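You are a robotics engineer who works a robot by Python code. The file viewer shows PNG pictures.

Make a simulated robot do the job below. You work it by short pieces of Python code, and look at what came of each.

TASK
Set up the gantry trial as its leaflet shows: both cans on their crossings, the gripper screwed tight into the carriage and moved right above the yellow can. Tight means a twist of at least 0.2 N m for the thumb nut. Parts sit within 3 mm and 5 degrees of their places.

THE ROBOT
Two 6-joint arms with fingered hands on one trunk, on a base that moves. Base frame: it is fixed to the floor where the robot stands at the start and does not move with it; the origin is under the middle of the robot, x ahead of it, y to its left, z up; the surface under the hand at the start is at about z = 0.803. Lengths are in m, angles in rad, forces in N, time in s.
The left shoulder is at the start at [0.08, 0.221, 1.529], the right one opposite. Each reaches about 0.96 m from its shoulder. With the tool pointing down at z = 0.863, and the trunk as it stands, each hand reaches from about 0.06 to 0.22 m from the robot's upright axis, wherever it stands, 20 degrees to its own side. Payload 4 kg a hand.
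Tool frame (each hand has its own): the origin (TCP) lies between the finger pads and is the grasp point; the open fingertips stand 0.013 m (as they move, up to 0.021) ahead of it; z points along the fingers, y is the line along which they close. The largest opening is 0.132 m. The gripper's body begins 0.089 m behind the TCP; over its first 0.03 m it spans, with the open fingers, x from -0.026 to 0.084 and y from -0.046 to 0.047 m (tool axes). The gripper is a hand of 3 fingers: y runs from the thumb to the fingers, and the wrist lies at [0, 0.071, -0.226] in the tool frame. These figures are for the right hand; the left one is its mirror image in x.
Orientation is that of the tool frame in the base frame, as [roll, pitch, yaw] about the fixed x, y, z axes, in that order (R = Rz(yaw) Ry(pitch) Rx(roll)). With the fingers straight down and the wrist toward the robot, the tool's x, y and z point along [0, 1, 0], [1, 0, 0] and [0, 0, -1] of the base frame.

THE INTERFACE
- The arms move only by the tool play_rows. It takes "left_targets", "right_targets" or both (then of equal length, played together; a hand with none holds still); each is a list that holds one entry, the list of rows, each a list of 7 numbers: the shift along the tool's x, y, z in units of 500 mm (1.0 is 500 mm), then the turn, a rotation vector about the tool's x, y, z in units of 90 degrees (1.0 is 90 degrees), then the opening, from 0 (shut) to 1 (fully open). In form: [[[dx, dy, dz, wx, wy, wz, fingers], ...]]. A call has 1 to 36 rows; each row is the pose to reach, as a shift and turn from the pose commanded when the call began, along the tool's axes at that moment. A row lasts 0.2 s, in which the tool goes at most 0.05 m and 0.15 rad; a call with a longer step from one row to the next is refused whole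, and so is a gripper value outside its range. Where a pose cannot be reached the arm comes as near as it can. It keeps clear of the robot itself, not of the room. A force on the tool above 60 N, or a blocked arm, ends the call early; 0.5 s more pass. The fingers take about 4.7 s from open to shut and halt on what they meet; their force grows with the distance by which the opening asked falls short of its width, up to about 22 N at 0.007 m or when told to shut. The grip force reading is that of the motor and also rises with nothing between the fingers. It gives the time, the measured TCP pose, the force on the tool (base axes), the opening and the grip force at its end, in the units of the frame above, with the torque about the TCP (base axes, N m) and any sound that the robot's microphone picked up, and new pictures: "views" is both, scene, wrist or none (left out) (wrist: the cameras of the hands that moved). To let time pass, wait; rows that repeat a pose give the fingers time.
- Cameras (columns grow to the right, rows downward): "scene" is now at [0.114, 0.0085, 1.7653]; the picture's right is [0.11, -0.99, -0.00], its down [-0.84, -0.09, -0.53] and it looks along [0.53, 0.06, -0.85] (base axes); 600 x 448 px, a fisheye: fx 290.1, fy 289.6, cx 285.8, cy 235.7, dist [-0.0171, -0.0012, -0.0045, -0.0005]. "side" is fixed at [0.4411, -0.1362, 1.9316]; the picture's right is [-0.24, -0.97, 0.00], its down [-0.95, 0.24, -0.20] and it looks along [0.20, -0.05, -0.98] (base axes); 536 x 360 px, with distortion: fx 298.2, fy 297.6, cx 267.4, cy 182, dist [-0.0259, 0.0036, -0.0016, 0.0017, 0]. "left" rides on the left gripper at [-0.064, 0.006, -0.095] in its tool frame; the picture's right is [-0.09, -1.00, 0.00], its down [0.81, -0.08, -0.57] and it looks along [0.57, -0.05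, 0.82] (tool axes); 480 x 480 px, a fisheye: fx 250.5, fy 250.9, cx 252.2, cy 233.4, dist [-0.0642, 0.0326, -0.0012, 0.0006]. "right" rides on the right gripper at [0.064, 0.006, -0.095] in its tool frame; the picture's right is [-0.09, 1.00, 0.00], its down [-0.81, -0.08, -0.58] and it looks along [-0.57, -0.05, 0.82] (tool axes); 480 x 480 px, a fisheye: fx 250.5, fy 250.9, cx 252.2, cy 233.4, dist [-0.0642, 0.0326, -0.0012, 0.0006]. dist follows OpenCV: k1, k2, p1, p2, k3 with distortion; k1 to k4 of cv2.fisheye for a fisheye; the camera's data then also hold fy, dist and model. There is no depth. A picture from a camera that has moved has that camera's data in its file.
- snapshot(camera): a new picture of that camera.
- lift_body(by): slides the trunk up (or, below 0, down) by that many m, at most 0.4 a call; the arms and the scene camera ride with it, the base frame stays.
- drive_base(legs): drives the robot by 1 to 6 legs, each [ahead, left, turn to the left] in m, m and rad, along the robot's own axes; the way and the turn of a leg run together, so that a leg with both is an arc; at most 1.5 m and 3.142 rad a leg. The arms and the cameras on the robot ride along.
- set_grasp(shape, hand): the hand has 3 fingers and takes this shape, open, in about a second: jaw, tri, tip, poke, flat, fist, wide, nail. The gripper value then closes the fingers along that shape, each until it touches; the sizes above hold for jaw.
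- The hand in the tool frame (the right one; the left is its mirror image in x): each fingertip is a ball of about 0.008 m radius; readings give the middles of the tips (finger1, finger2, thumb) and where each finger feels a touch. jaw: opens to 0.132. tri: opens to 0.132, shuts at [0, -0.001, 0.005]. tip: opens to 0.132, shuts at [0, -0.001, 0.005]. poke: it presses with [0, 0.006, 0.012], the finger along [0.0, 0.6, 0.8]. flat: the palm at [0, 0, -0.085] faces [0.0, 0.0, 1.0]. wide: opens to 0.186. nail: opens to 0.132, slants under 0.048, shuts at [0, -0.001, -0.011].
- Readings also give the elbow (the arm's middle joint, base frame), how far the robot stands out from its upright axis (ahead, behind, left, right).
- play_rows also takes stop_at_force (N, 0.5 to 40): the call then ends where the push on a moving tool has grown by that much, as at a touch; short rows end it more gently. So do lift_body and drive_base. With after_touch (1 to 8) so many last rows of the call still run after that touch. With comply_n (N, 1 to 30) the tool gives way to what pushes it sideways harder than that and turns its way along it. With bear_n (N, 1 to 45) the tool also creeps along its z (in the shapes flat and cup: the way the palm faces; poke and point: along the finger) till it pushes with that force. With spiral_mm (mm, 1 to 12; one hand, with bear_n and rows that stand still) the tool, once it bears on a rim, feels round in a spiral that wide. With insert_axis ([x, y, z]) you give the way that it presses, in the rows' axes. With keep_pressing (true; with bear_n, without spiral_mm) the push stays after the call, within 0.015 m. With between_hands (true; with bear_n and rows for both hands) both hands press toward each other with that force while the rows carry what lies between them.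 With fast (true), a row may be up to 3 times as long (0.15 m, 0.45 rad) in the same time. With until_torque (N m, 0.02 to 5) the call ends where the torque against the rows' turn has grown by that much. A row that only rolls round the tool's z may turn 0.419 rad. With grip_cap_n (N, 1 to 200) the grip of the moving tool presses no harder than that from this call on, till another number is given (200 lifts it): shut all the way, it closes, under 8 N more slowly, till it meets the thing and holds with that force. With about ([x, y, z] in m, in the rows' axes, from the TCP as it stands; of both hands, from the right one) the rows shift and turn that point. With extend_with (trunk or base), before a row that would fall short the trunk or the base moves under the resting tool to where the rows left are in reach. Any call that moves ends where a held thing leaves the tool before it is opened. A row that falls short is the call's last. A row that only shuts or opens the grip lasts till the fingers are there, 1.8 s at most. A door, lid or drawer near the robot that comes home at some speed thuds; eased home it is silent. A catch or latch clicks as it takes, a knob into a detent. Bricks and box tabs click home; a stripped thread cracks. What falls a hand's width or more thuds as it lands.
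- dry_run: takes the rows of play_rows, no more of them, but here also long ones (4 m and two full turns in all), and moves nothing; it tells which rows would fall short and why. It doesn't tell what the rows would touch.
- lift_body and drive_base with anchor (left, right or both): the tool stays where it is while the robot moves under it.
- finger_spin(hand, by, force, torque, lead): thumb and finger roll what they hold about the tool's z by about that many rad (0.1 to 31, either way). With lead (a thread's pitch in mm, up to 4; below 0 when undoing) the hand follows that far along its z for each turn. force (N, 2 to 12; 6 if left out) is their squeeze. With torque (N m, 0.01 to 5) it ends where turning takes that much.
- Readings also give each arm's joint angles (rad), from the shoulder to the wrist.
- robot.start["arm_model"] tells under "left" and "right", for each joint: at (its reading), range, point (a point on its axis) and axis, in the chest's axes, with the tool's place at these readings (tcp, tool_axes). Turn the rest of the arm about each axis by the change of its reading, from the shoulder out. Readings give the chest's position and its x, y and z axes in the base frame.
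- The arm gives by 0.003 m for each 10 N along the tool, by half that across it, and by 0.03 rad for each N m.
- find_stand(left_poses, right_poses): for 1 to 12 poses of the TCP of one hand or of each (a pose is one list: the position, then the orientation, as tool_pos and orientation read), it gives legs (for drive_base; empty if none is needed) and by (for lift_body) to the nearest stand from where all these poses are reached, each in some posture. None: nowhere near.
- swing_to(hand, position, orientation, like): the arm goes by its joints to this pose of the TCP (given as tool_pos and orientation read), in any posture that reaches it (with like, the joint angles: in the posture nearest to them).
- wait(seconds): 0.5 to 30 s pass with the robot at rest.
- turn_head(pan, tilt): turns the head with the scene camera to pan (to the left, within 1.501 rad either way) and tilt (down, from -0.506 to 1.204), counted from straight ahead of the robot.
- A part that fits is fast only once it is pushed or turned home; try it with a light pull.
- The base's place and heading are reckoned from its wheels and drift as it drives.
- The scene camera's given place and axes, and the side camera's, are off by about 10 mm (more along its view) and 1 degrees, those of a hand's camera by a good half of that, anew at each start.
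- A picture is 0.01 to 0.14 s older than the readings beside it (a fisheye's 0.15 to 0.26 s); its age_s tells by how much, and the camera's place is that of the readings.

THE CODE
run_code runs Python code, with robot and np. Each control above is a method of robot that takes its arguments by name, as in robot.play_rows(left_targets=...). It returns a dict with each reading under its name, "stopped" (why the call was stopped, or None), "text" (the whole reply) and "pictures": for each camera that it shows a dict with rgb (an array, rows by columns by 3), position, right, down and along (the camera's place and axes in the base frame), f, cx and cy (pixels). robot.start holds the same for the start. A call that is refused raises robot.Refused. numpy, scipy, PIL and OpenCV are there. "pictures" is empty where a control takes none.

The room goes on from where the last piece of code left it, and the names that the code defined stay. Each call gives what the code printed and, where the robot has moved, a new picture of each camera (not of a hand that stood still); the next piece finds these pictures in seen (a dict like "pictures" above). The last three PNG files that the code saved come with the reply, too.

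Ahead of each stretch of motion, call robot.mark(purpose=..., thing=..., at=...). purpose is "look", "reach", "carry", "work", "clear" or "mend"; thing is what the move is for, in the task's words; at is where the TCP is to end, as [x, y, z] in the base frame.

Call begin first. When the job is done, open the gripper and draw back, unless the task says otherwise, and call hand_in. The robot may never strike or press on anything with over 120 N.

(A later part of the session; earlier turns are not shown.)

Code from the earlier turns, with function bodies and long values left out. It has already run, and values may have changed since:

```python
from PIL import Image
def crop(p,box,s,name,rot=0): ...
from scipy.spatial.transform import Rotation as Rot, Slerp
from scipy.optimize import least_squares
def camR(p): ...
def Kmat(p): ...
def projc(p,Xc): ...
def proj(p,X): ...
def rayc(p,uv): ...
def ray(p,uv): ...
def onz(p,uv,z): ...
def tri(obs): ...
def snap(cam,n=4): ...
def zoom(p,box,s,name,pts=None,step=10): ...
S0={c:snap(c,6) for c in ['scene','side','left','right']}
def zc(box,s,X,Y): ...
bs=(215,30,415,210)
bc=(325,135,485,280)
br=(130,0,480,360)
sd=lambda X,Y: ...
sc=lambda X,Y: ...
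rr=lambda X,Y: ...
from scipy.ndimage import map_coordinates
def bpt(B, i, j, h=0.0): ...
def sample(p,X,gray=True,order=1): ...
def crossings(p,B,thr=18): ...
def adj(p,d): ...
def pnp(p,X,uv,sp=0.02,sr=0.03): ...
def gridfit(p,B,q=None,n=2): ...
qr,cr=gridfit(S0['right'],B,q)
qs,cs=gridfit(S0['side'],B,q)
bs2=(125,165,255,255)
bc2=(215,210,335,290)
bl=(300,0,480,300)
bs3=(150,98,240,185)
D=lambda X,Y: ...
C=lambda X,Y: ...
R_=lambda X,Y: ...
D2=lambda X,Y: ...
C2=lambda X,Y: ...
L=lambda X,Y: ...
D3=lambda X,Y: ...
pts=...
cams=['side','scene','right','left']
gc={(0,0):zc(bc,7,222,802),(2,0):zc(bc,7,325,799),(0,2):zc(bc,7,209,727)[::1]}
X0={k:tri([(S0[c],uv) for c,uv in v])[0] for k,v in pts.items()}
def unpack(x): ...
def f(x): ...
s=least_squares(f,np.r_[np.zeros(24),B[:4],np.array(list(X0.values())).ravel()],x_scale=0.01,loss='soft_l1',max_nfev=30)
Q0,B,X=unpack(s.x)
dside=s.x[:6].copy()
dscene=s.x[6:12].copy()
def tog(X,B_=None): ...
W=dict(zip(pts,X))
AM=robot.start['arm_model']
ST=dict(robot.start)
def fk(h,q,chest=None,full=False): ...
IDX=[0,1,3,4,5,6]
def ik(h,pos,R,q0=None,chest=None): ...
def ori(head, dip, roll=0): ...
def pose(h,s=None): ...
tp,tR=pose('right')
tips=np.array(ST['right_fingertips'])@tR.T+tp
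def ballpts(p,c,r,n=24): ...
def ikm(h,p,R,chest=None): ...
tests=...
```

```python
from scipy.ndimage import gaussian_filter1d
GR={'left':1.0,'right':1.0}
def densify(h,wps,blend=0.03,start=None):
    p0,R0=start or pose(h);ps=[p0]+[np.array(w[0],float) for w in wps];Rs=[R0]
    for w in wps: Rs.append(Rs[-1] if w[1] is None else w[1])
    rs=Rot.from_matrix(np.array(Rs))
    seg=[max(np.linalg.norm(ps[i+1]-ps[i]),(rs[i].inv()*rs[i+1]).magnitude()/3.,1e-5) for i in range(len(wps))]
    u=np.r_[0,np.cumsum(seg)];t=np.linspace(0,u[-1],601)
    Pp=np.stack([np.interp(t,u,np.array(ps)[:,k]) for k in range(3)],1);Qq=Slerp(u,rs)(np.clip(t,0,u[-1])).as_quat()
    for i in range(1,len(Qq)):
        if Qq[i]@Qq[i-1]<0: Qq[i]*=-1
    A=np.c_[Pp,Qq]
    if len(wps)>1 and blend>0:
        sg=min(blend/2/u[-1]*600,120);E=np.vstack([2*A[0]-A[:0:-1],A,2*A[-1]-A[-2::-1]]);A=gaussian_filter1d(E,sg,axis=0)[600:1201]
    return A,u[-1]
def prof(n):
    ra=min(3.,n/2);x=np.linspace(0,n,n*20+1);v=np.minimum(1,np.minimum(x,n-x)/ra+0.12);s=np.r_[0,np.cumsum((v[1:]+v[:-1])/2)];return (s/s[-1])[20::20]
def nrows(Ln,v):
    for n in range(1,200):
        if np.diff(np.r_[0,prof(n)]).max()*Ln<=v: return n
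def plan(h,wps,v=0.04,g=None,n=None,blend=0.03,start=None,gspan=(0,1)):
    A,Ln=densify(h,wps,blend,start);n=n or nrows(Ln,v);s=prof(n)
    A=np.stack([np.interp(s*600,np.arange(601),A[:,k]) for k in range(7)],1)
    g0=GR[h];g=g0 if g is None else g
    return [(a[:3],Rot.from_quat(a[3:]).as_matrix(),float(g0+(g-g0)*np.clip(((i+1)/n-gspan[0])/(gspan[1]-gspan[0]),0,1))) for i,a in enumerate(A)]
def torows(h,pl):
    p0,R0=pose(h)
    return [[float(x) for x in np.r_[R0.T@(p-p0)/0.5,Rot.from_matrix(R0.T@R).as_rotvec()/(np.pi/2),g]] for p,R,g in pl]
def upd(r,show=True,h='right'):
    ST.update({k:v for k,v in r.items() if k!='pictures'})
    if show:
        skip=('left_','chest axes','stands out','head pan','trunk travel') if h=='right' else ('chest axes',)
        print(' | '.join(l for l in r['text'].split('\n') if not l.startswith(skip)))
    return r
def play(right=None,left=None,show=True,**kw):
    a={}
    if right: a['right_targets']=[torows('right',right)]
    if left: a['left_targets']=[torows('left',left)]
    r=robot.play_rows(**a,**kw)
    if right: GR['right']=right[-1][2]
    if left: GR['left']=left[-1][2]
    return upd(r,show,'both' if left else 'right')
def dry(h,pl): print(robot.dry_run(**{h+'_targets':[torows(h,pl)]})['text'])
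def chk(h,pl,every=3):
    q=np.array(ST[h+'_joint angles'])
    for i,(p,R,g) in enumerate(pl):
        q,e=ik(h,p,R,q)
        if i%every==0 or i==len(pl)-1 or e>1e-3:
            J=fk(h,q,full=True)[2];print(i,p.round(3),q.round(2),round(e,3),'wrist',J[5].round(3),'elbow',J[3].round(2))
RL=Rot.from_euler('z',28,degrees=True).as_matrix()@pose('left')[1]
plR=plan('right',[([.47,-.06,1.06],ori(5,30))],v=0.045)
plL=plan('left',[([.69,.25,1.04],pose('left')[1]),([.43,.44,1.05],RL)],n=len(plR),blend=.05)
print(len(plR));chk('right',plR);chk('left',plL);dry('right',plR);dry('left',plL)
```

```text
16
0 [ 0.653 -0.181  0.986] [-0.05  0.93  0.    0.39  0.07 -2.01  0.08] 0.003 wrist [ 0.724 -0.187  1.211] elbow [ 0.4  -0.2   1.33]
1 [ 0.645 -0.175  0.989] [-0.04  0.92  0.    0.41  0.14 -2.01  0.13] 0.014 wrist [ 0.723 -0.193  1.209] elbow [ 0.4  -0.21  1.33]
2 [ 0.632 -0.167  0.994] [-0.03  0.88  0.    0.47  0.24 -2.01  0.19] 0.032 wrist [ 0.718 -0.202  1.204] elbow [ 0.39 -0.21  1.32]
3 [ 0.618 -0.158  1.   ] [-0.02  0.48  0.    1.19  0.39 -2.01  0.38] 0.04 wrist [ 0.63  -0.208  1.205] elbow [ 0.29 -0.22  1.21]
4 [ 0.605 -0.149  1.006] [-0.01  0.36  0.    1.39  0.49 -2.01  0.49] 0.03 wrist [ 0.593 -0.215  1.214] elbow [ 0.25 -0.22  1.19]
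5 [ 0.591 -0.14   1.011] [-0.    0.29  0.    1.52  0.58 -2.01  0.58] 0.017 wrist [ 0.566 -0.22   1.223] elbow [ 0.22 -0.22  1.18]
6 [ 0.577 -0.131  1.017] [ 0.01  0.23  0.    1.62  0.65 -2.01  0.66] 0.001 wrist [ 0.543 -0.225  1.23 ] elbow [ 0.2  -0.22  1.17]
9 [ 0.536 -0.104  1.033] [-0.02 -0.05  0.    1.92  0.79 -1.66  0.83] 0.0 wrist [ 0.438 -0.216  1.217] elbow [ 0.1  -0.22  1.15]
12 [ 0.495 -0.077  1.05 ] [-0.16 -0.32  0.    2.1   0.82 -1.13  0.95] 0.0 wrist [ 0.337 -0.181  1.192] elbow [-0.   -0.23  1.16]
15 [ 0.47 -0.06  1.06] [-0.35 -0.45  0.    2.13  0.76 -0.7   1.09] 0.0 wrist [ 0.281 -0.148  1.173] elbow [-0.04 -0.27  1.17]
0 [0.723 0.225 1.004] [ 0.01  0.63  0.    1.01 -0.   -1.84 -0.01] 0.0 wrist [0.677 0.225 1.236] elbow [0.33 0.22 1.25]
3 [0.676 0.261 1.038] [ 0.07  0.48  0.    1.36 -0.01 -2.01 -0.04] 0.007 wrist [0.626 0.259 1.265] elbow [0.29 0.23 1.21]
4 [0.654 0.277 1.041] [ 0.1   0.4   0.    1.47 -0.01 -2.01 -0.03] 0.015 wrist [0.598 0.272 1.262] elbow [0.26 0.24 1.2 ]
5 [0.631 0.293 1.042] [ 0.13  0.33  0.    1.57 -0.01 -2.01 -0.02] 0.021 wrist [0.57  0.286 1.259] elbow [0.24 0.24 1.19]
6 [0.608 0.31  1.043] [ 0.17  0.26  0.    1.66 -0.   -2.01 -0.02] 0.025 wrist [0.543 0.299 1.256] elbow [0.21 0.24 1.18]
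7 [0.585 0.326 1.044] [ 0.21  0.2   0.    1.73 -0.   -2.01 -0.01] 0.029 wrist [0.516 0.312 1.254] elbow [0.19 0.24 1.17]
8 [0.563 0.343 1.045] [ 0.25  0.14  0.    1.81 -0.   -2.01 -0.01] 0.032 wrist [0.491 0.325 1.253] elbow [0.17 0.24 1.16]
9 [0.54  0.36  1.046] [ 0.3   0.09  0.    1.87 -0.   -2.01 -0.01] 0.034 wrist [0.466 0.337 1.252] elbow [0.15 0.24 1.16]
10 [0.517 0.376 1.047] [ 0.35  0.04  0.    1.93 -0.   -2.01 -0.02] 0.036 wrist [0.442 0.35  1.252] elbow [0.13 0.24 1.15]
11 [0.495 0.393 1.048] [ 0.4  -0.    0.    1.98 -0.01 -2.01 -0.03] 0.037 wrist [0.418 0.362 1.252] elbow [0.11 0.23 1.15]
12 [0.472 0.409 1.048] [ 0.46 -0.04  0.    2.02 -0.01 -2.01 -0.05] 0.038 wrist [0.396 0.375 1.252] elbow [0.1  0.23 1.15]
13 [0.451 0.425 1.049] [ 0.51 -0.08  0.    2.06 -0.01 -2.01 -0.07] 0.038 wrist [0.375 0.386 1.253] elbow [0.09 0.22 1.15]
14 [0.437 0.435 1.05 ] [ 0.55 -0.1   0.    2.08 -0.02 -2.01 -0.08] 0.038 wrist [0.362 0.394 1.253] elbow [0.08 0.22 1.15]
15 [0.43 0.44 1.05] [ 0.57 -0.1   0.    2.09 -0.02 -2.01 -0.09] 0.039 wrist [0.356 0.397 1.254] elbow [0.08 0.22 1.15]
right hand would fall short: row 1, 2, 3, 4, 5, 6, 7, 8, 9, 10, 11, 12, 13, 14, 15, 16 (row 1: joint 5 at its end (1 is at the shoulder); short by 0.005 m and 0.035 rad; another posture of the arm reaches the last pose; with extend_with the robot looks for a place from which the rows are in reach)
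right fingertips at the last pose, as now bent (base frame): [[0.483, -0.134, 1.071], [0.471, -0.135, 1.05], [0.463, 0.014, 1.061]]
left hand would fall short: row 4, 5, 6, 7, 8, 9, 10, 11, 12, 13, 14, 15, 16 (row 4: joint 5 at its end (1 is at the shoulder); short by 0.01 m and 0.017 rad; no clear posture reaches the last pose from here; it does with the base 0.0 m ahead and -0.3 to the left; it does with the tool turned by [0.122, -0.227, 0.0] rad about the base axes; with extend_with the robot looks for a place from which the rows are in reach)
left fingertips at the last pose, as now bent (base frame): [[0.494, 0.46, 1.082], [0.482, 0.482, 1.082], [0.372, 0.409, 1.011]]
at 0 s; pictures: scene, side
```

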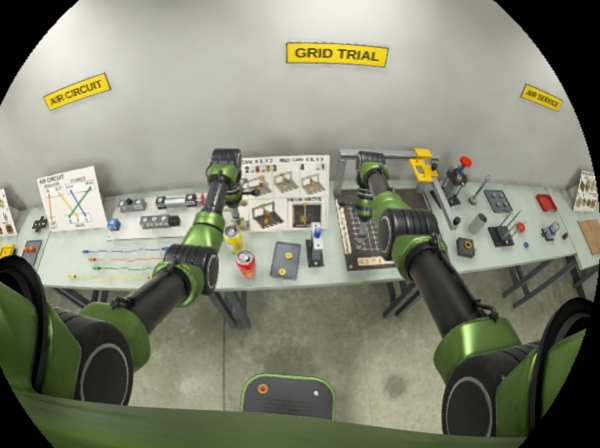

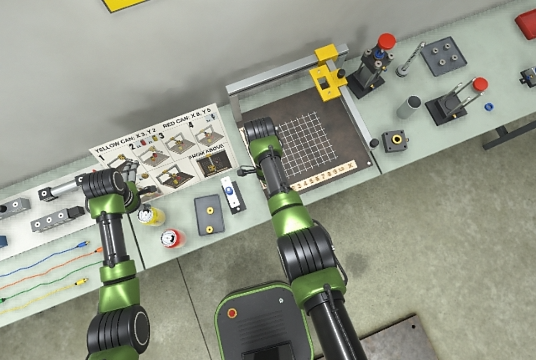

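```python
def jway(h,p,R,k=8,q0=None,seed=None):
    q0=np.array(ST[h+'_joint angles']) if q0 is None else q0
    q1,e=ik(h,np.array(p),R,seed if seed is not None else q0);assert e<1e-3,(q1,e)
    return [fk(h,q0+(q1-q0)*t) for t in np.linspace(0,1,k+1)[1:-1]]+[(np.array(p),R)]
wr=jway('right',[.49,-.07,1.06],ori(5,30),seed=[-.3,-.4,0,2.1,.76,-.7,1.1])
RL=ori(28,35,-90)
wl=[([.715,.24,1.04],ori(2,55,-90)),([.47,.45,1.07],RL)]
plR=plan('right',wr,v=0.045,blend=.02)
plL=plan('left',wl,n=len(plR),blend=.05)
print(len(plR));chk('right',plR,2);chk('left',plL);dry('right',plR);dry('left',plL)
```

```text
17
0 [ 0.659 -0.179  0.977] [-0.06  0.94  0.    0.35  0.06 -1.95  0.08] 0.0 wrist [ 0.722 -0.181  1.205] elbow [ 0.41 -0.2   1.34]
2 [ 0.665 -0.154  0.941] [-0.09  0.74  0.    0.64  0.14 -1.86  0.19] 0.0 wrist [ 0.689 -0.169  1.175] elbow [ 0.36 -0.2   1.28]
4 [ 0.665 -0.123  0.912] [-0.12  0.55  0.    0.88  0.25 -1.68  0.33] 0.0 wrist [ 0.64  -0.155  1.144] elbow [ 0.31 -0.19  1.23]
6 [ 0.652 -0.098  0.904] [-0.15  0.37  0.    1.12  0.36 -1.51  0.47] 0.0 wrist [ 0.583 -0.146  1.125] elbow [ 0.25 -0.2   1.19]
8 [ 0.627 -0.079  0.915] [-0.18  0.18  0.    1.35  0.47 -1.34  0.6 ] 0.0 wrist [ 0.52  -0.142  1.116] elbow [ 0.19 -0.2   1.17]
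10 [ 0.593 -0.068  0.943] [-0.21  0.01  0.    1.58  0.57 -1.17  0.73] 0.0 wrist [ 0.455 -0.142  1.12 ] elbow [ 0.12 -0.21  1.15]
12 [ 0.553 -0.065  0.984] [-0.24 -0.17  0.    1.8   0.68 -1.    0.85] 0.0 wrist [ 0.39  -0.147  1.135] elbow [ 0.06 -0.23  1.15]
14 [ 0.51  -0.067  1.034] [-0.26 -0.33  0.    2.01  0.77 -0.84  0.97] 0.0 wrist [ 0.329 -0.154  1.159] elbow [-0.   -0.24  1.16]
16 [ 0.49 -0.07  1.06] [-0.28 -0.41  0.    2.1   0.81 -0.76  1.03] 0.0 wrist [ 0.301 -0.158  1.173] elbow [-0.03 -0.25  1.17]
0 [0.726 0.225 1.005] [ 0.01  0.63  0.    1.02 -0.   -1.83 -0.  ] 0.0 wrist [0.676 0.224 1.236] elbow [0.33 0.22 1.25]
3 [0.695 0.257 1.041] [ 0.06  0.46  0.    1.39 -0.01 -1.91  0.01] 0.0 wrist [0.619 0.25  1.264] elbow [0.28 0.23 1.21]
6 [0.639 0.305 1.049] [ 0.14  0.27  0.    1.67 -0.02 -1.92  0.03] 0.0 wrist [0.546 0.285 1.266] elbow [0.22 0.24 1.18]
9 [0.582 0.354 1.056] [ 0.25  0.11  0.    1.88 -0.02 -1.89  0.03] 0.0 wrist [0.474 0.319 1.264] elbow [0.16 0.24 1.16]
12 [0.524 0.403 1.063] [ 0.39 -0.04  0.    2.04 -0.01 -1.82 -0.  ] 0.0 wrist [0.405 0.352 1.261] elbow [0.1  0.23 1.15]
15 [0.475 0.445 1.069] [ 0.54 -0.14  0.    2.14  0.01 -1.74 -0.05] 0.0 wrist [0.349 0.379 1.258] elbow [0.07 0.21 1.15]
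16 [0.47 0.45 1.07] [ 0.55 -0.15  0.    2.15  0.02 -1.73 -0.06] 0.0 wrist [0.343 0.382 1.257] elbow [0.06 0.21 1.15]
every row is in reach
right fingertips at the last pose, as now bent (base frame): [[0.503, -0.144, 1.071], [0.491, -0.145, 1.05], [0.483, 0.004, 1.061]]
every row is in reach
left fingertips at the last pose, as now bent (base frame): [[0.515, 0.461, 1.128], [0.504, 0.482, 1.128], [0.434, 0.431, 1.007]]
at 0 s; pictures: scene, side
```

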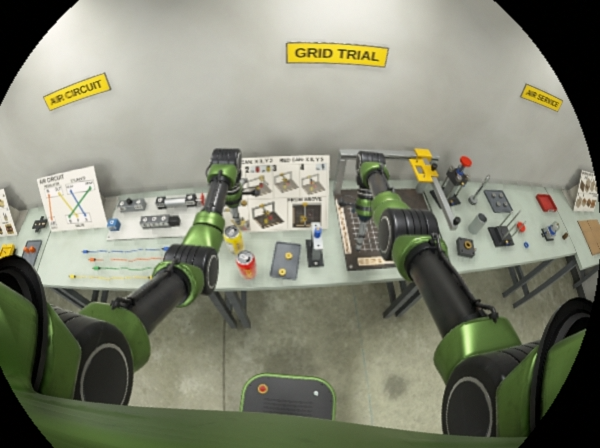

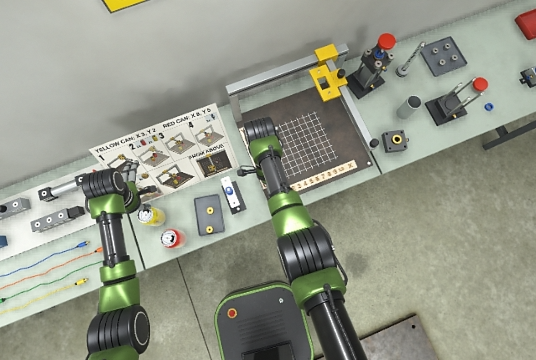

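```python
OBS=dict(table=((-900,-135,-60),(900,430,0)),beam=((-62,275,195),(378,315,240)),postL=((-62,275,0),(-22,315,200)),postR=((335,275,0),(378,315,200)),
 arm=((287,-65,195),(313,285,228)),knobX=((287,-63,220),(313,-37,255)),carr=((214,136,205),(318,262,240)),knobY=((287,186,235),(313,212,266)),
 stand=((-203,-60,-10),(-143,62,118)),gtop=((-188,-15,110),(-158,15,160)),red=((-451,-104,-10),(-384,-37,118)),yel=((-500,-1,-10),(-433,66,119)),
 press=((440,200,0),(550,310,250)))
for k in range(8): OBS['leaf%d'%k]=((-600,103+k*19,-8+k*32.5),(-107,300,-8+(k+1)*32.5))
def handballs(p,R,g,h='right'):
    m=1 if h=='right' else -1;w=.008+.066*g;L_=[]
    for x,sg in ((.012,1),(-.012,1),(0,-1)):
        L_+=[([x,sg*w,.005],.009),([x,sg*(w+.008),-.02],.010),([x,sg*(w*.6+.026),-.045],.012),([x,sg*(w*.3+.03),-.07],.013)]
    L_+=[([0,y,z],.03) for y in (-.02,.02) for z in (-.11,-.135)]+[([.068,.006,-.102],.02),([.045,.006,-.12],.02),([0,.025,-.17],.04),([0,.071,-.226],.06)]
    return np.array([np.array(c)*[m,1,1] for c,_ in L_])@R.T+p,np.array([r for _,r in L_])
def clear(h,pl,skip=(),extra=None):
    best={};q=np.array(ST[h+'_joint angles']);emax=0
    for i,(p,R,g) in enumerate(pl):
        c,r=handballs(p,R,g,h);q,e=ik(h,p,R,q);emax=max(e,emax);J=fk(h,q,full=True)[2]
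        c=np.vstack([c,[J[5]+(J[4]-J[5])*t for t in (.25,.5,.75,1)],J[3]]);r=np.r_[r,.045,.04,.04,.055,.075]
        if extra: c=np.vstack([c,[p+R@np.array(a) for a,_ in extra]]);r=np.r_[r,[b for _,b in extra]]
        G=tog(c)
        for k,(lo,hi) in OBS.items():
            if k in skip: continue
            d=np.linalg.norm(np.maximum(0,np.maximum(lo-G,G-hi)),axis=1)-r*1000
            if k not in best or d.min()<best[k][0]: best[k]=(round(d.min()),i,int(d.argmin()))
    print(h,len(pl),'rows; ik',round(emax,4),q.round(2),sorted(best.items(),key=lambda kv:kv[1][0])[:5])
def slerpR(R0,R1,t): return Slerp([0,1],Rot.from_matrix([R0,R1]))(t).as_matrix()
R0=pose('right')[1];R1=ori(5,30)
for mid,t in (([.65,-.14,1.0],.5),([.64,-.14,1.01],.6),([.62,-.14,1.02],.65)):
    plR=plan('right',[(mid,slerpR(R0,R1,t)),([.49,-.07,1.06],R1)],v=0.045,blend=.08)
    clear('right',plR);dry('right',plR)
plR=plan('right',[([.66,-.15,1.0],ori(0,60,-65)),([.49,-.07,1.06],R1)],v=0.045,blend=.1)
clear('right',plR);dry('right',plR)
plL=plan('left',wl,n=len(plR),blend=.05);clear('left',plL)
```

```text
right 16 rows; ik 0.0149 [-0.28 -0.41  0.    2.1   0.81 -0.76  1.03] [('stand', (42, 6, 8)), ('gtop', (45, 7, 8)), ('leaf3', (118, 0, 0)), ('leaf2', (121, 0, 0)), ('leaf4', (125, 0, 1))]
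right hand would fall short: row 2, 3, 4, 5, 6, 7, 8, 9, 10, 11, 12, 13, 14, 15, 16 (row 2: joint 5 at its end (1 is at the shoulder); short by 0.006 m and 0.087 rad; another posture of the arm reaches the last pose; with extend_with the robot looks for a place from which the rows are in reach)
right fingertips at the last pose, as now bent (base frame): [[0.503, -0.144, 1.071], [0.491, -0.145, 1.05], [0.483, 0.004, 1.061]]
right 16 rows; ik 0.0189 [-0.28 -0.41  0.    2.1   0.81 -0.76  1.03] [('gtop', (46, 8, 8)), ('stand', (48, 7, 8)), ('leaf3', (118, 0, 0)), ('leaf2', (121, 0, 0)), ('leaf4', (125, 0, 1))]
right hand would fall short: row 2, 3, 4, 5, 6, 7, 8, 9, 10, 11, 12, 13, 14, 15, 16 (row 2: joint 5 at its end (1 is at the shoulder); short by 0.006 m and 0.087 rad; another posture of the arm reaches the last pose; with extend_with the robot looks for a place from which the rows are in reach)
right fingertips at the last pose, as now bent (base frame): [[0.503, -0.144, 1.071], [0.491, -0.145, 1.05], [0.483, 0.004, 1.061]]
right 16 rows; ik 0.0248 [-0.28 -0.41  0.    2.1   0.81 -0.76  1.03] [('stand', (57, 7, 8)), ('gtop', (60, 8, 8)), ('leaf3', (119, 0, 0)), ('leaf2', (122, 0, 0)), ('leaf4', (126, 0, 1))]
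right hand would fall short: row 2, 3, 4, 5, 6, 7, 8, 9, 10, 11, 12, 13, 14, 15, 16 (row 2: joint 5 at its end (1 is at the shoulder); short by 0.007 m and 0.087 rad; another posture of the arm reaches the last pose; with extend_with the robot looks for a place from which the rows are in reach)
right fingertips at the last pose, as now bent (base frame): [[0.503, -0.144, 1.071], [0.491, -0.145, 1.05], [0.483, 0.004, 1.061]]
right 17 rows; ik 0.0149 [-0.28 -0.41  0.    2.1   0.81 -0.76  1.03] [('stand', (35, 6, 8)), ('gtop', (54, 7, 8)), ('leaf3', (118, 0, 0)), ('leaf2', (121, 0, 0)), ('leaf4', (124, 0, 1))]
right hand would fall short: row 2, 3, 4, 5, 6, 7, 8, 9, 10, 11, 12, 13, 14, 15, 16, 17 (row 2: joint 5 at its end (1 is at the shoulder); short by 0.006 m and 0.105 rad; another posture of the arm reaches the last pose; with extend_with the robot looks for a place from which the rows are in reach)
right fingertips at the last pose, as now bent (base frame): [[0.503, -0.144, 1.071], [0.491, -0.145, 1.05], [0.483, 0.004, 1.061]]
left 17 rows; ik 0.0 [ 0.55 -0.15  0.    2.15  0.02 -1.73 -0.06] [('yel', (23, 0, 8)), ('leaf6', (31, 0, 4)), ('leaf5', (33, 0, 4)), ('leaf7', (50, 0, 4)), ('leaf4', (60, 0, 4))]
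at 0 s; pictures: scene, side
```

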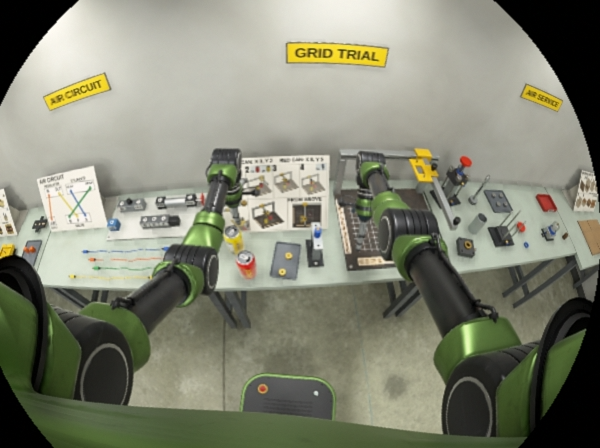

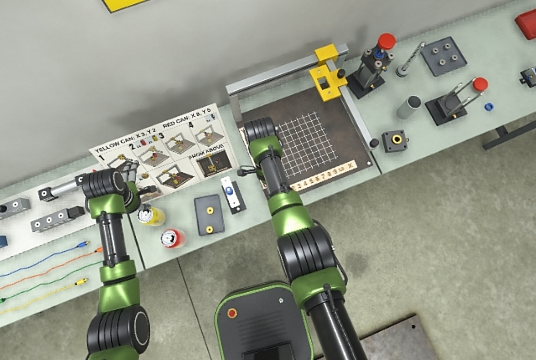

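```python
plR=plan('right',[([.69,-.175,.99],ori(0,68,-86)),([.66,-.15,1.01],ori(0,50,-62)),([.49,-.07,1.06],R1)],v=0.046,blend=.08)
clear('right',plR);dry('right',plR);chk('right',plR,2)
plL=plan('left',wl,n=len(plR),blend=.05);clear('left',plL)
```

```text
right 17 rows; ik 0.004 [-0.28 -0.41  0.    2.1   0.81 -0.76  1.03] [('stand', (35, 8, 8)), ('gtop', (45, 8, 8)), ('leaf3', (113, 2, 0)), ('leaf4', (114, 2, 0)), ('leaf2', (119, 0, 0))]
right hand would fall short: row 2, 3, 4, 5, 6, 7, 8, 9, 10, 11, 12, 13, 14, 15, 16, 17 (row 2: joint 5 at its end (1 is at the shoulder); short by 0.006 m and 0.087 rad; another posture of the arm reaches the last pose; with extend_with the robot looks for a place from which the rows are in reach)
right fingertips at the last pose, as now bent (base frame): [[0.503, -0.144, 1.071], [0.491, -0.145, 1.05], [0.483, 0.004, 1.061]]
0 [ 0.66  -0.183  0.985] [-0.06  0.9   0.    0.44  0.05 -2.01  0.07] 0.0 wrist [ 0.723 -0.183  1.213] elbow [ 0.4  -0.2   1.33]
1 [ 0.667 -0.181  0.986] [-0.06  0.83  0.    0.59  0.06 -2.01  0.09] 0.004 wrist [ 0.716 -0.183  1.216] elbow [ 0.38 -0.2   1.3 ]
2 [ 0.677 -0.178  0.988] [-0.06  0.7   0.    0.85  0.07 -2.01  0.12] 0.001 wrist [ 0.692 -0.182  1.223] elbow [ 0.35 -0.2   1.27]
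4 [ 0.681 -0.169  0.995] [-0.07  0.52  0.    1.18  0.15 -1.92  0.25] 0.0 wrist [ 0.644 -0.184  1.228] elbow [ 0.3  -0.21  1.22]
6 [ 0.666 -0.156  1.005] [-0.07  0.36  0.    1.43  0.27 -1.8   0.43] 0.0 wrist [ 0.588 -0.186  1.227] elbow [ 0.25 -0.21  1.19]
8 [ 0.636 -0.139  1.017] [-0.07  0.19  0.    1.65  0.41 -1.67  0.61] 0.0 wrist [ 0.527 -0.188  1.221] elbow [ 0.19 -0.21  1.17]
10 [ 0.593 -0.119  1.03 ] [-0.08  0.01  0.    1.84  0.56 -1.5   0.77] 0.0 wrist [ 0.462 -0.19   1.213] elbow [ 0.12 -0.22  1.15]
12 [ 0.551 -0.099  1.042] [-0.12 -0.17  0.    1.98  0.69 -1.26  0.89] 0.0 wrist [ 0.395 -0.184  1.198] elbow [ 0.06 -0.22  1.15]
14 [ 0.509 -0.079  1.054] [-0.21 -0.34  0.    2.08  0.78 -0.94  0.98] 0.0 wrist [ 0.331 -0.168  1.181] elbow [-0.01 -0.24  1.16]
16 [ 0.49 -0.07  1.06] [-0.28 -0.41  0.    2.1   0.81 -0.76  1.03] 0.0 wrist [ 0.301 -0.158  1.173] elbow [-0.03 -0.25  1.17]
left 17 rows; ik 0.0 [ 0.55 -0.15  0.    2.15  0.02 -1.73 -0.06] [('yel', (23, 0, 8)), ('leaf6', (31, 0, 4)), ('leaf5', (33, 0, 4)), ('leaf7', (50, 0, 4)), ('leaf4', (60, 0, 4))]
at 0 s; pictures: scene, side
```

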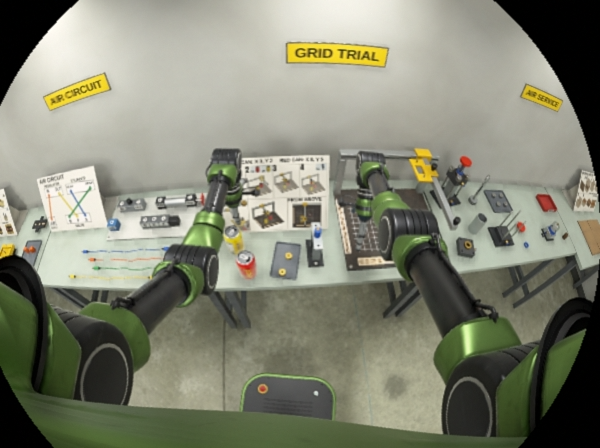

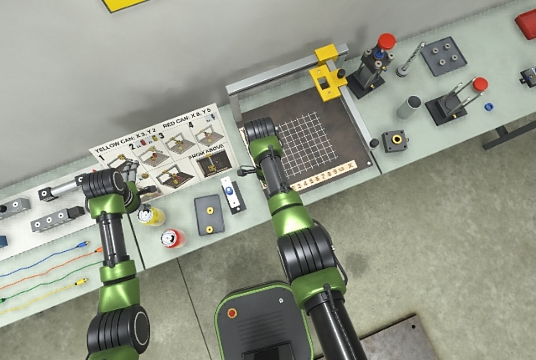

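```python
wr=[fk('right',q) for q in ([-.06,.86,0,.50,.05,-1.95,.08],[-.06,.76,0,.70,.07,-1.90,.12],[-.06,.64,0,.93,.1,-1.87,.18],[-.07,.5,0,1.19,.16,-1.83,.27],[-.07,.19,0,1.65,.41,-1.67,.61])]+[([.49,-.07,1.06],R1)]
plR=plan('right',wr,v=0.046,blend=.02)
clear('right',plR);dry('right',plR);chk('right',plR,2)
plL=plan('left',wl,n=len(plR),blend=.05);clear('left',plL)
```

```text
right 17 rows; ik 0.0 [-0.28 -0.41  0.    2.1   0.81 -0.76  1.03] [('stand', (35, 7, 8)), ('gtop', (47, 8, 8)), ('leaf3', (101, 2, 0)), ('leaf4', (105, 3, 0)), ('leaf2', (109, 2, 0))]
every row is in reach
right fingertips at the last pose, as now bent (base frame): [[0.503, -0.144, 1.071], [0.491, -0.145, 1.05], [0.483, 0.004, 1.061]]
0 [ 0.661 -0.183  0.98 ] [-0.06  0.94  0.    0.36  0.04 -1.96  0.07] 0.0 wrist [ 0.724 -0.184  1.208] elbow [ 0.41 -0.2   1.34]
2 [ 0.687 -0.18   0.971] [-0.06  0.76  0.    0.69  0.07 -1.91  0.12] 0.0 wrist [ 0.702 -0.184  1.207] elbow [ 0.37 -0.2   1.28]
4 [ 0.694 -0.17   0.985] [-0.07  0.55  0.    1.1   0.14 -1.85  0.24] 0.0 wrist [ 0.652 -0.184  1.217] elbow [ 0.31 -0.21  1.23]
6 [ 0.667 -0.155  1.002] [-0.06  0.36  0.    1.42  0.28 -1.79  0.42] 0.0 wrist [ 0.59  -0.189  1.223] elbow [ 0.25 -0.21  1.19]
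8 [ 0.634 -0.14   1.017] [-0.07  0.18  0.    1.66  0.42 -1.67  0.62] 0.0 wrist [ 0.525 -0.191  1.221] elbow [ 0.19 -0.21  1.17]
10 [ 0.592 -0.12   1.03 ] [-0.08  0.01  0.    1.84  0.57 -1.5   0.77] 0.0 wrist [ 0.46  -0.192  1.212] elbow [ 0.12 -0.22  1.15]
12 [ 0.55  -0.099  1.042] [-0.12 -0.17  0.    1.99  0.69 -1.26  0.89] 0.0 wrist [ 0.394 -0.185  1.198] elbow [ 0.06 -0.22  1.15]
14 [ 0.509 -0.079  1.054] [-0.21 -0.34  0.    2.08  0.78 -0.94  0.98] 0.0 wrist [ 0.331 -0.168  1.181] elbow [-0.01 -0.24  1.16]
16 [ 0.49 -0.07  1.06] [-0.28 -0.41  0.    2.1   0.81 -0.76  1.03] 0.0 wrist [ 0.301 -0.158  1.173] elbow [-0.03 -0.25  1.17]
left 17 rows; ik 0.0 [ 0.55 -0.15  0.    2.15  0.02 -1.73 -0.06] [('yel', (23, 0, 8)), ('leaf6', (31, 0, 4)), ('leaf5', (33, 0, 4)), ('leaf7', (50, 0, 4)), ('leaf4', (60, 0, 4))]
at 0 s; pictures: scene, side
```

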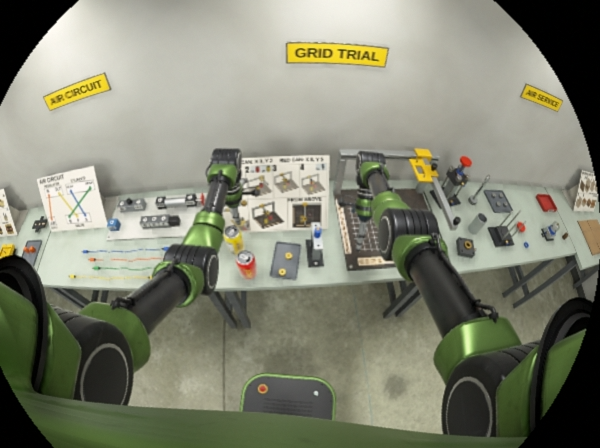

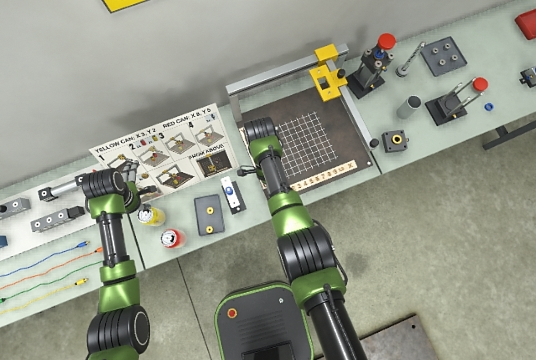

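```python
V={}
def keep(name,cams=('right','side','scene'),n=4):
    V[name]={c:snap(c,n) for c in cams};V[name]['st']=dict(ST);return V[name]
V['0']=dict(S0);V['0']['st']=dict(ST)
robot.mark(purpose='reach',thing='red can',at=[.49,-.07,1.06])
r=play(right=plR,left=plL)
v=keep('1')
zoom(v['right'],(0,0,480,480),2.3,'a.png',step=20)
```

```text
time_s: 4.8 | left_tool_pos: [0.4702, 0.4496, 1.0716] | left_orientation: [2.184, 0.002, 2.058] | left_ft_force: [0.1, 0.0, -0.4] | left_moment: [0.0, -0.01, -0.02] | left_width: 0.1319 | left_grip_force: 0.0 | left_shape: jaw | left_fingertips: [[-0.0123, 0.0739, 0.0055], [0.0114, 0.0737, 0.0048], [0.0002, -0.0747, 0.0042]] | left_joint angles: [0.555, -0.154, 0.0, 2.15, 0.021, -1.738, -0.063] | left_elbow: [0.0649, 0.2086, 1.1552] | right_tool_pos: [0.4862, -0.0697, 1.0627] | right_orientation: [-3.141, -1.044, 0.093] | right_ft_force: [0.5, 0.3, 1.2] | right_moment: [-0.02, -0.01, 0.01] | right_width: 0.1315 | right_grip_force: 0.0 | right_shape: jaw | right_fingertips: [[0.0124, 0.0749, 0.0048], [-0.012, 0.0739, 0.0047], [-0.0002, -0.0751, 0.004]] | right_joint angles: [-0.274, -0.417, 0.0, 2.115, 0.819, -0.777, 1.026] | right_elbow: [-0.0344, -0.2529, 1.1728] | left joints allow a turn about the tool's z of: [2.793, -3.142] | right joints allow a turn about the tool's z of: [0.698, -5.061] | trunk travel left (down, up): [-0.781, 0.059] | robot x, y, heading: [-0.0007, -0.0001, -0.002] | stands out: [0.53, 0.29, 0.495, 0.314] | chest position: [0.0014, 0.0013, 1.5283] | head pan, tilt: [0.108, 1.004]
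at 5 s; pictures: scene, right, left, side, a.png
```

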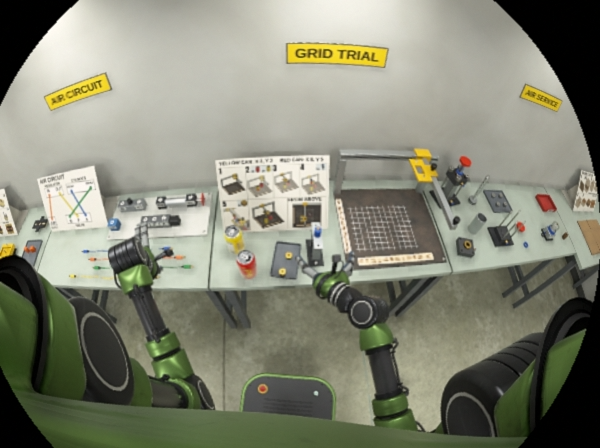

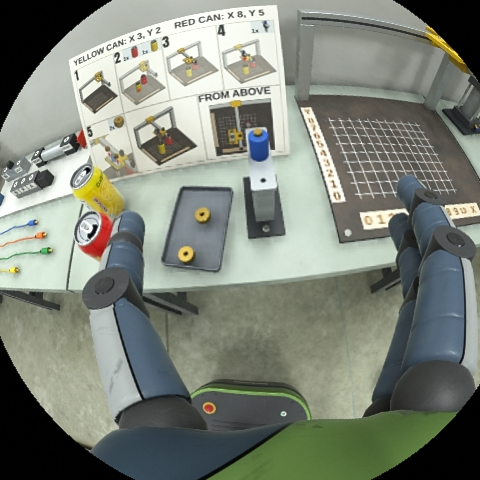

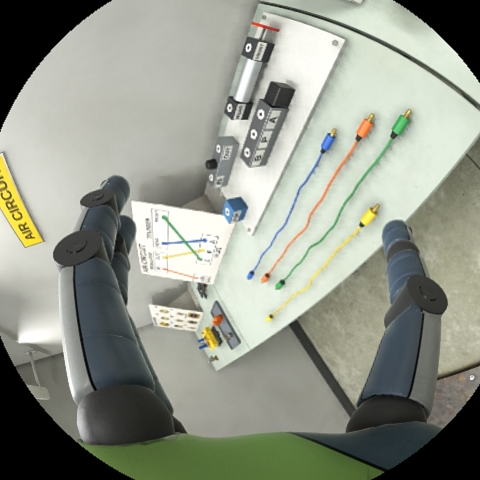

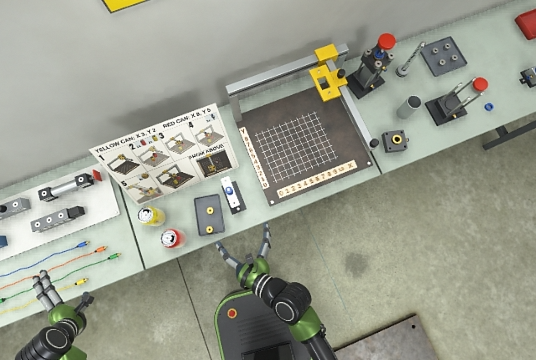

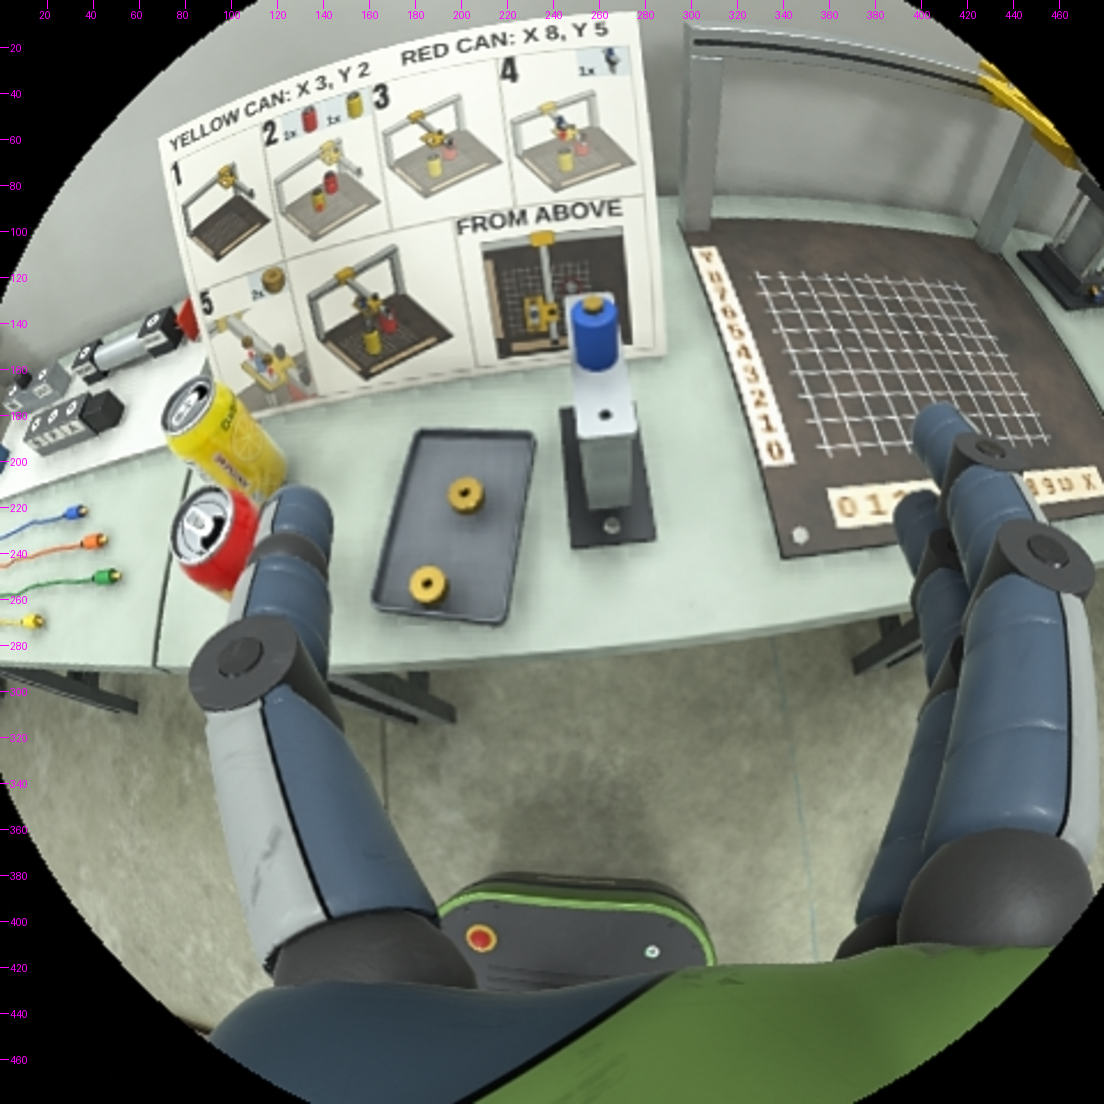

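```python
robot.mark(purpose='reach',thing='red can',at=[.606,-.07,1.063])
r=upd(robot.drive_base(legs=[[0.12,0,0]]))
v=keep('2',n=6)
def pinview(p,target,fov=50,size=1100,up=(0,0,1)):
    z=np.array(target)-p['position'];z/=np.linalg.norm(z);x=np.cross(z,up);x/=np.linalg.norm(x);y=np.cross(z,x)
    t=np.linspace(-1,1,size)*np.tan(np.radians(fov/2));U,Vv=np.meshgrid(t,t)
    return sample(p,p['position']+z+U[...,None]*x+Vv[...,None]*y,gray=False,order=3)
Image.fromarray(pinview(v['right'],[.84,.02,.96],48)).save('a.png')
zoom(v['right'],(0,0,480,480),2.3,'b.png',step=20)
```

```text
time_s: 6.9 | right_tool_pos: [0.6016, -0.0716, 1.0628] | right_orientation: [3.136, -1.049, 0.095] | right_ft_force: [-1.0, -0.2, 0.0] | right_moment: [-0.02, -0.02, 0.02] | right_width: 0.1315 | right_grip_force: 0.0 | right_shape: jaw | right_fingertips: [[0.0124, 0.0749, 0.0048], [-0.012, 0.0739, 0.0047], [-0.0002, -0.0751, 0.004]] | right_joint angles: [-0.276, -0.419, 0.0, 2.115, 0.822, -0.771, 1.019] | right_elbow: [0.0816, -0.2531, 1.167] | robot x, y, heading: [0.1219, 0.0041, -0.001] | chest position: [0.1152, 0.0011, 1.5289]
at 7 s; pictures: scene, right, left, side, a.png, b.png
```

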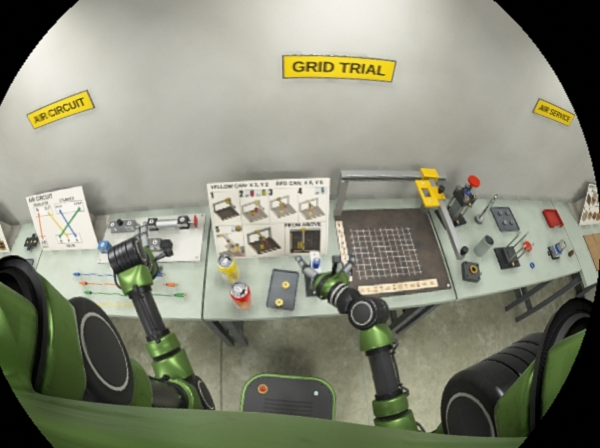

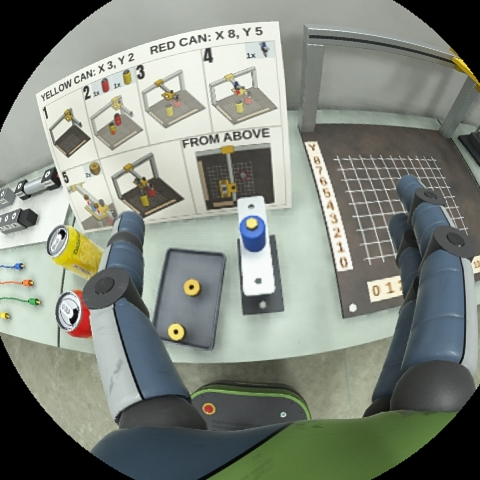

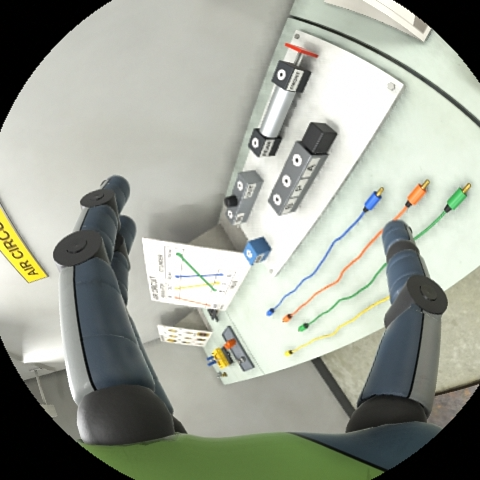

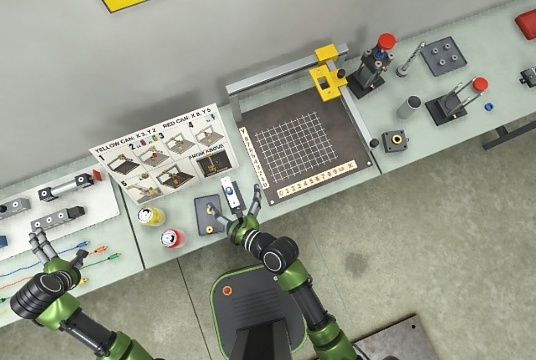

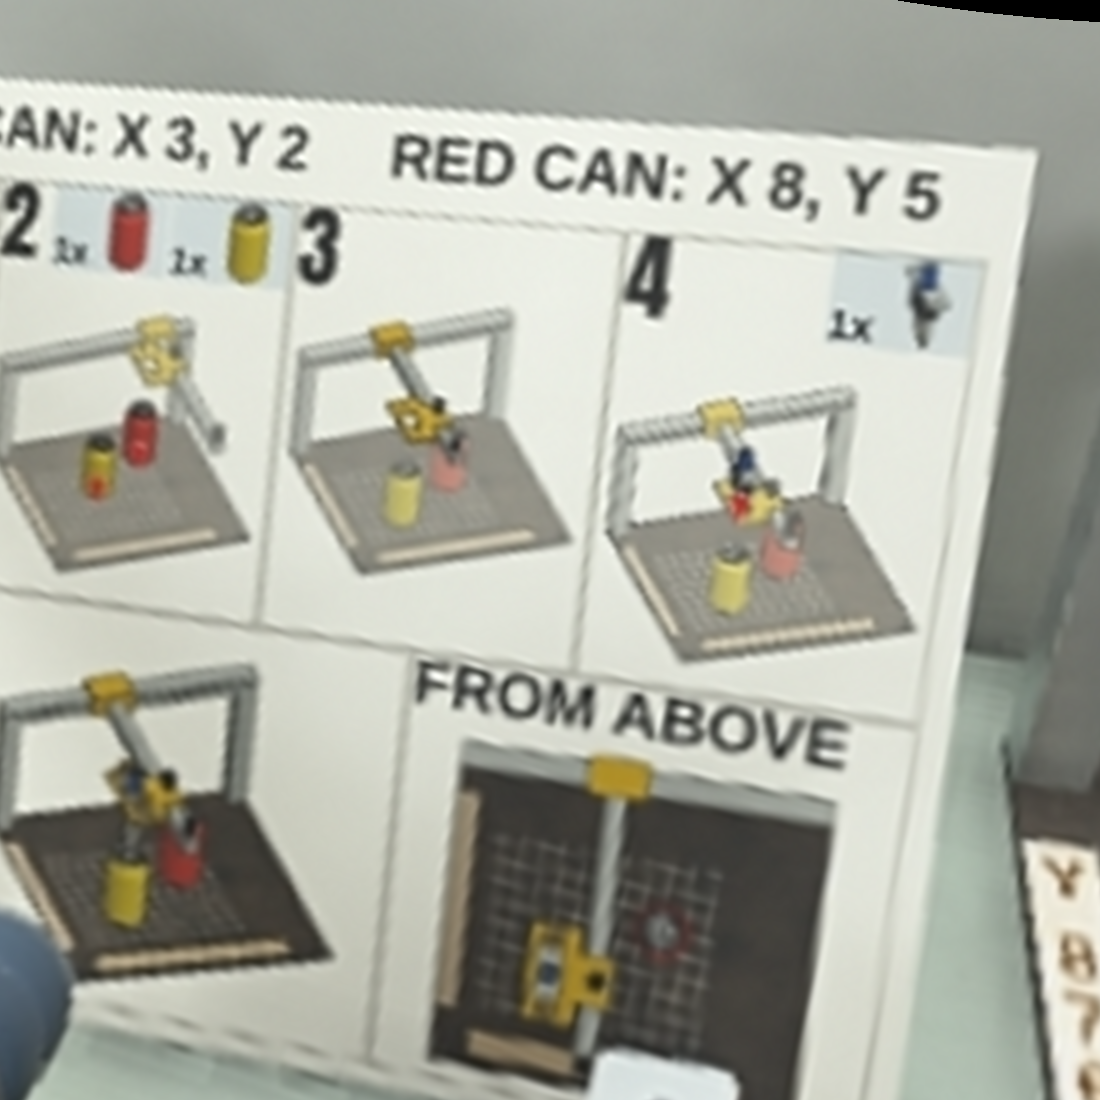

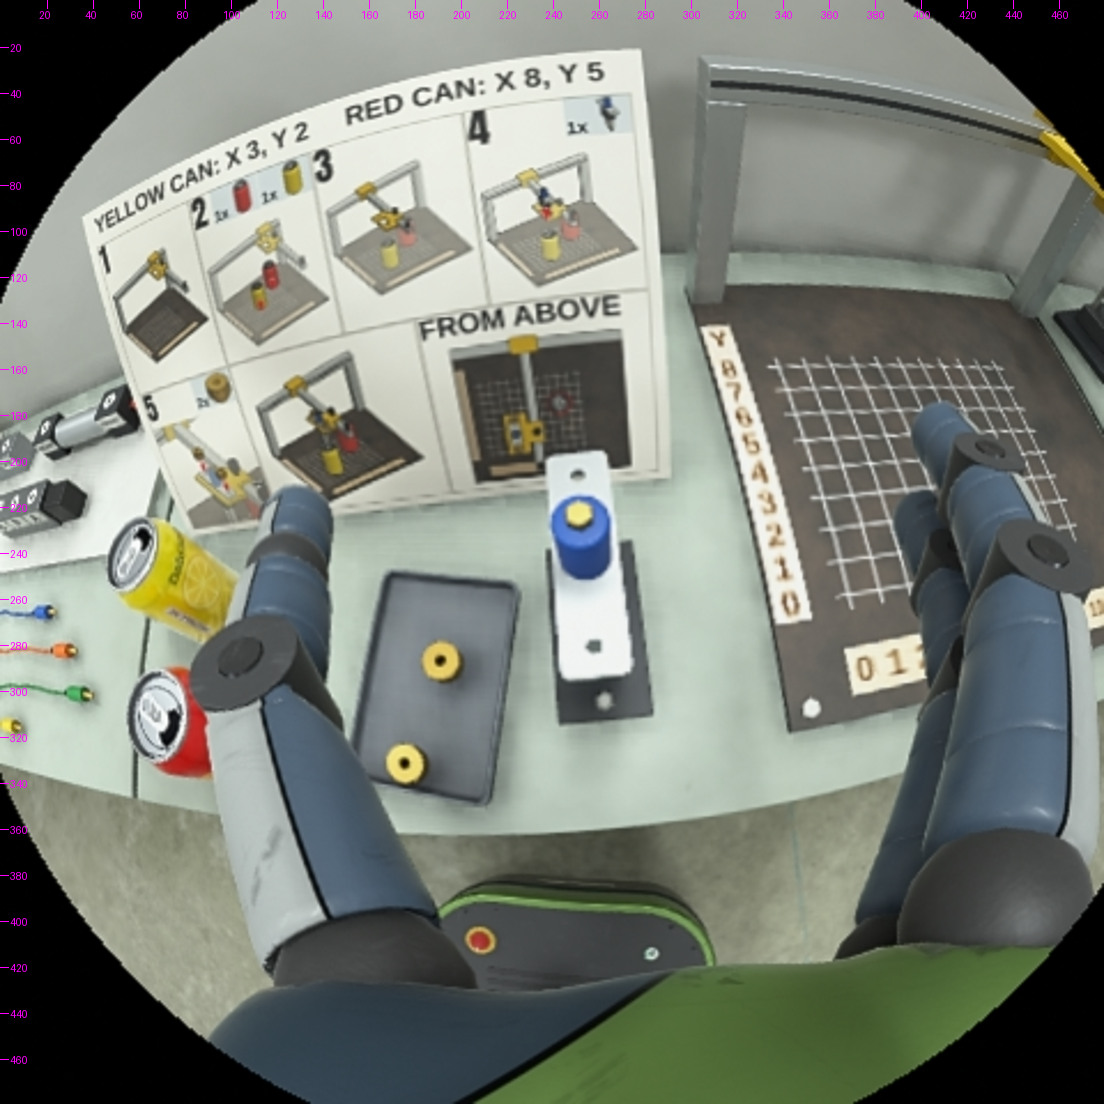

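```python
# hand-eye correction, in camera axes (shift, rotvec)
HE=np.r_[camR(S0['right']).T@s.x[12:15],camR(S0['right']).T@s.x[15:18]]
def he(p,H=None):
    H=HE if H is None else H;R=camR(p);return adj(p,np.r_[R@H[:3],R@H[3:]])
def gridlock(p,q):
    # coarse search on the board plane, then fit
    best=None;t=np.linspace(-.4,10.4,55);u=np.linspace(-.4,8.4,45)
    I=np.r_[np.repeat(np.arange(11),45),np.tile(t,9)];J=np.r_[np.tile(u,11),np.repeat(np.arange(9),55)]
    g=np.minimum(p['rgb'].astype(float).min(2),200)
    for a in np.arange(-.45,.46,.05):
        for b in np.arange(-.45,.46,.05):
            uv=proj(q,bpt(B,I+a,J+b));m=map_coordinates(g,[uv[:,1],uv[:,0]],order=1).mean()
            if best is None or m>best[0]: best=(m,a,b)
    q=adj(q,np.r_[bpt(B,0,0)-bpt(B,best[1],best[2]),0,0,0]);return gridfit(p,B,q,3)
G={};CQ={}
for k,c in (('0','right'),('1','right'),('2','right'),('1','side'),('1','scene'),('2','scene')):
    p=V[k][c];q=he(p) if c=='right' else adj(p,dside if c=='side' else dscene)
    CQ[k,c],G[k,c]=gridlock(p,q)
zoom(V['1']['right'],(60,120,300,280),4.5,'a.png')
zoom(V['2']['right'],(40,185,300,355),4.5,'b.png')
zoom(V['1']['side'],(125,165,255,255),8,'c.png')
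```

```text
80 [-0.0106  0.0024  0.0011  0.0002  0.0045  0.0073] 0.143050630260039
90 [-0.      0.0141 -0.0048 -0.0104 -0.0044  0.003 ] 0.0889275127222414
54 [ 0.0001  0.0141 -0.0058 -0.0096 -0.0022  0.003 ] 0.10500679551836271
99 [ 0.0012  0.0044 -0.0046  0.0013 -0.0074 -0.0035] 0.10029615657294891
40 [-0.0022 -0.0069 -0.006   0.0115 -0.0051 -0.0229] 0.1861175933900707
53 [ 0.0021 -0.0079 -0.0071  0.0119 -0.0036 -0.0218] 0.20163969035989698
at 7 s; pictures: a.png, b.png, c.png
```

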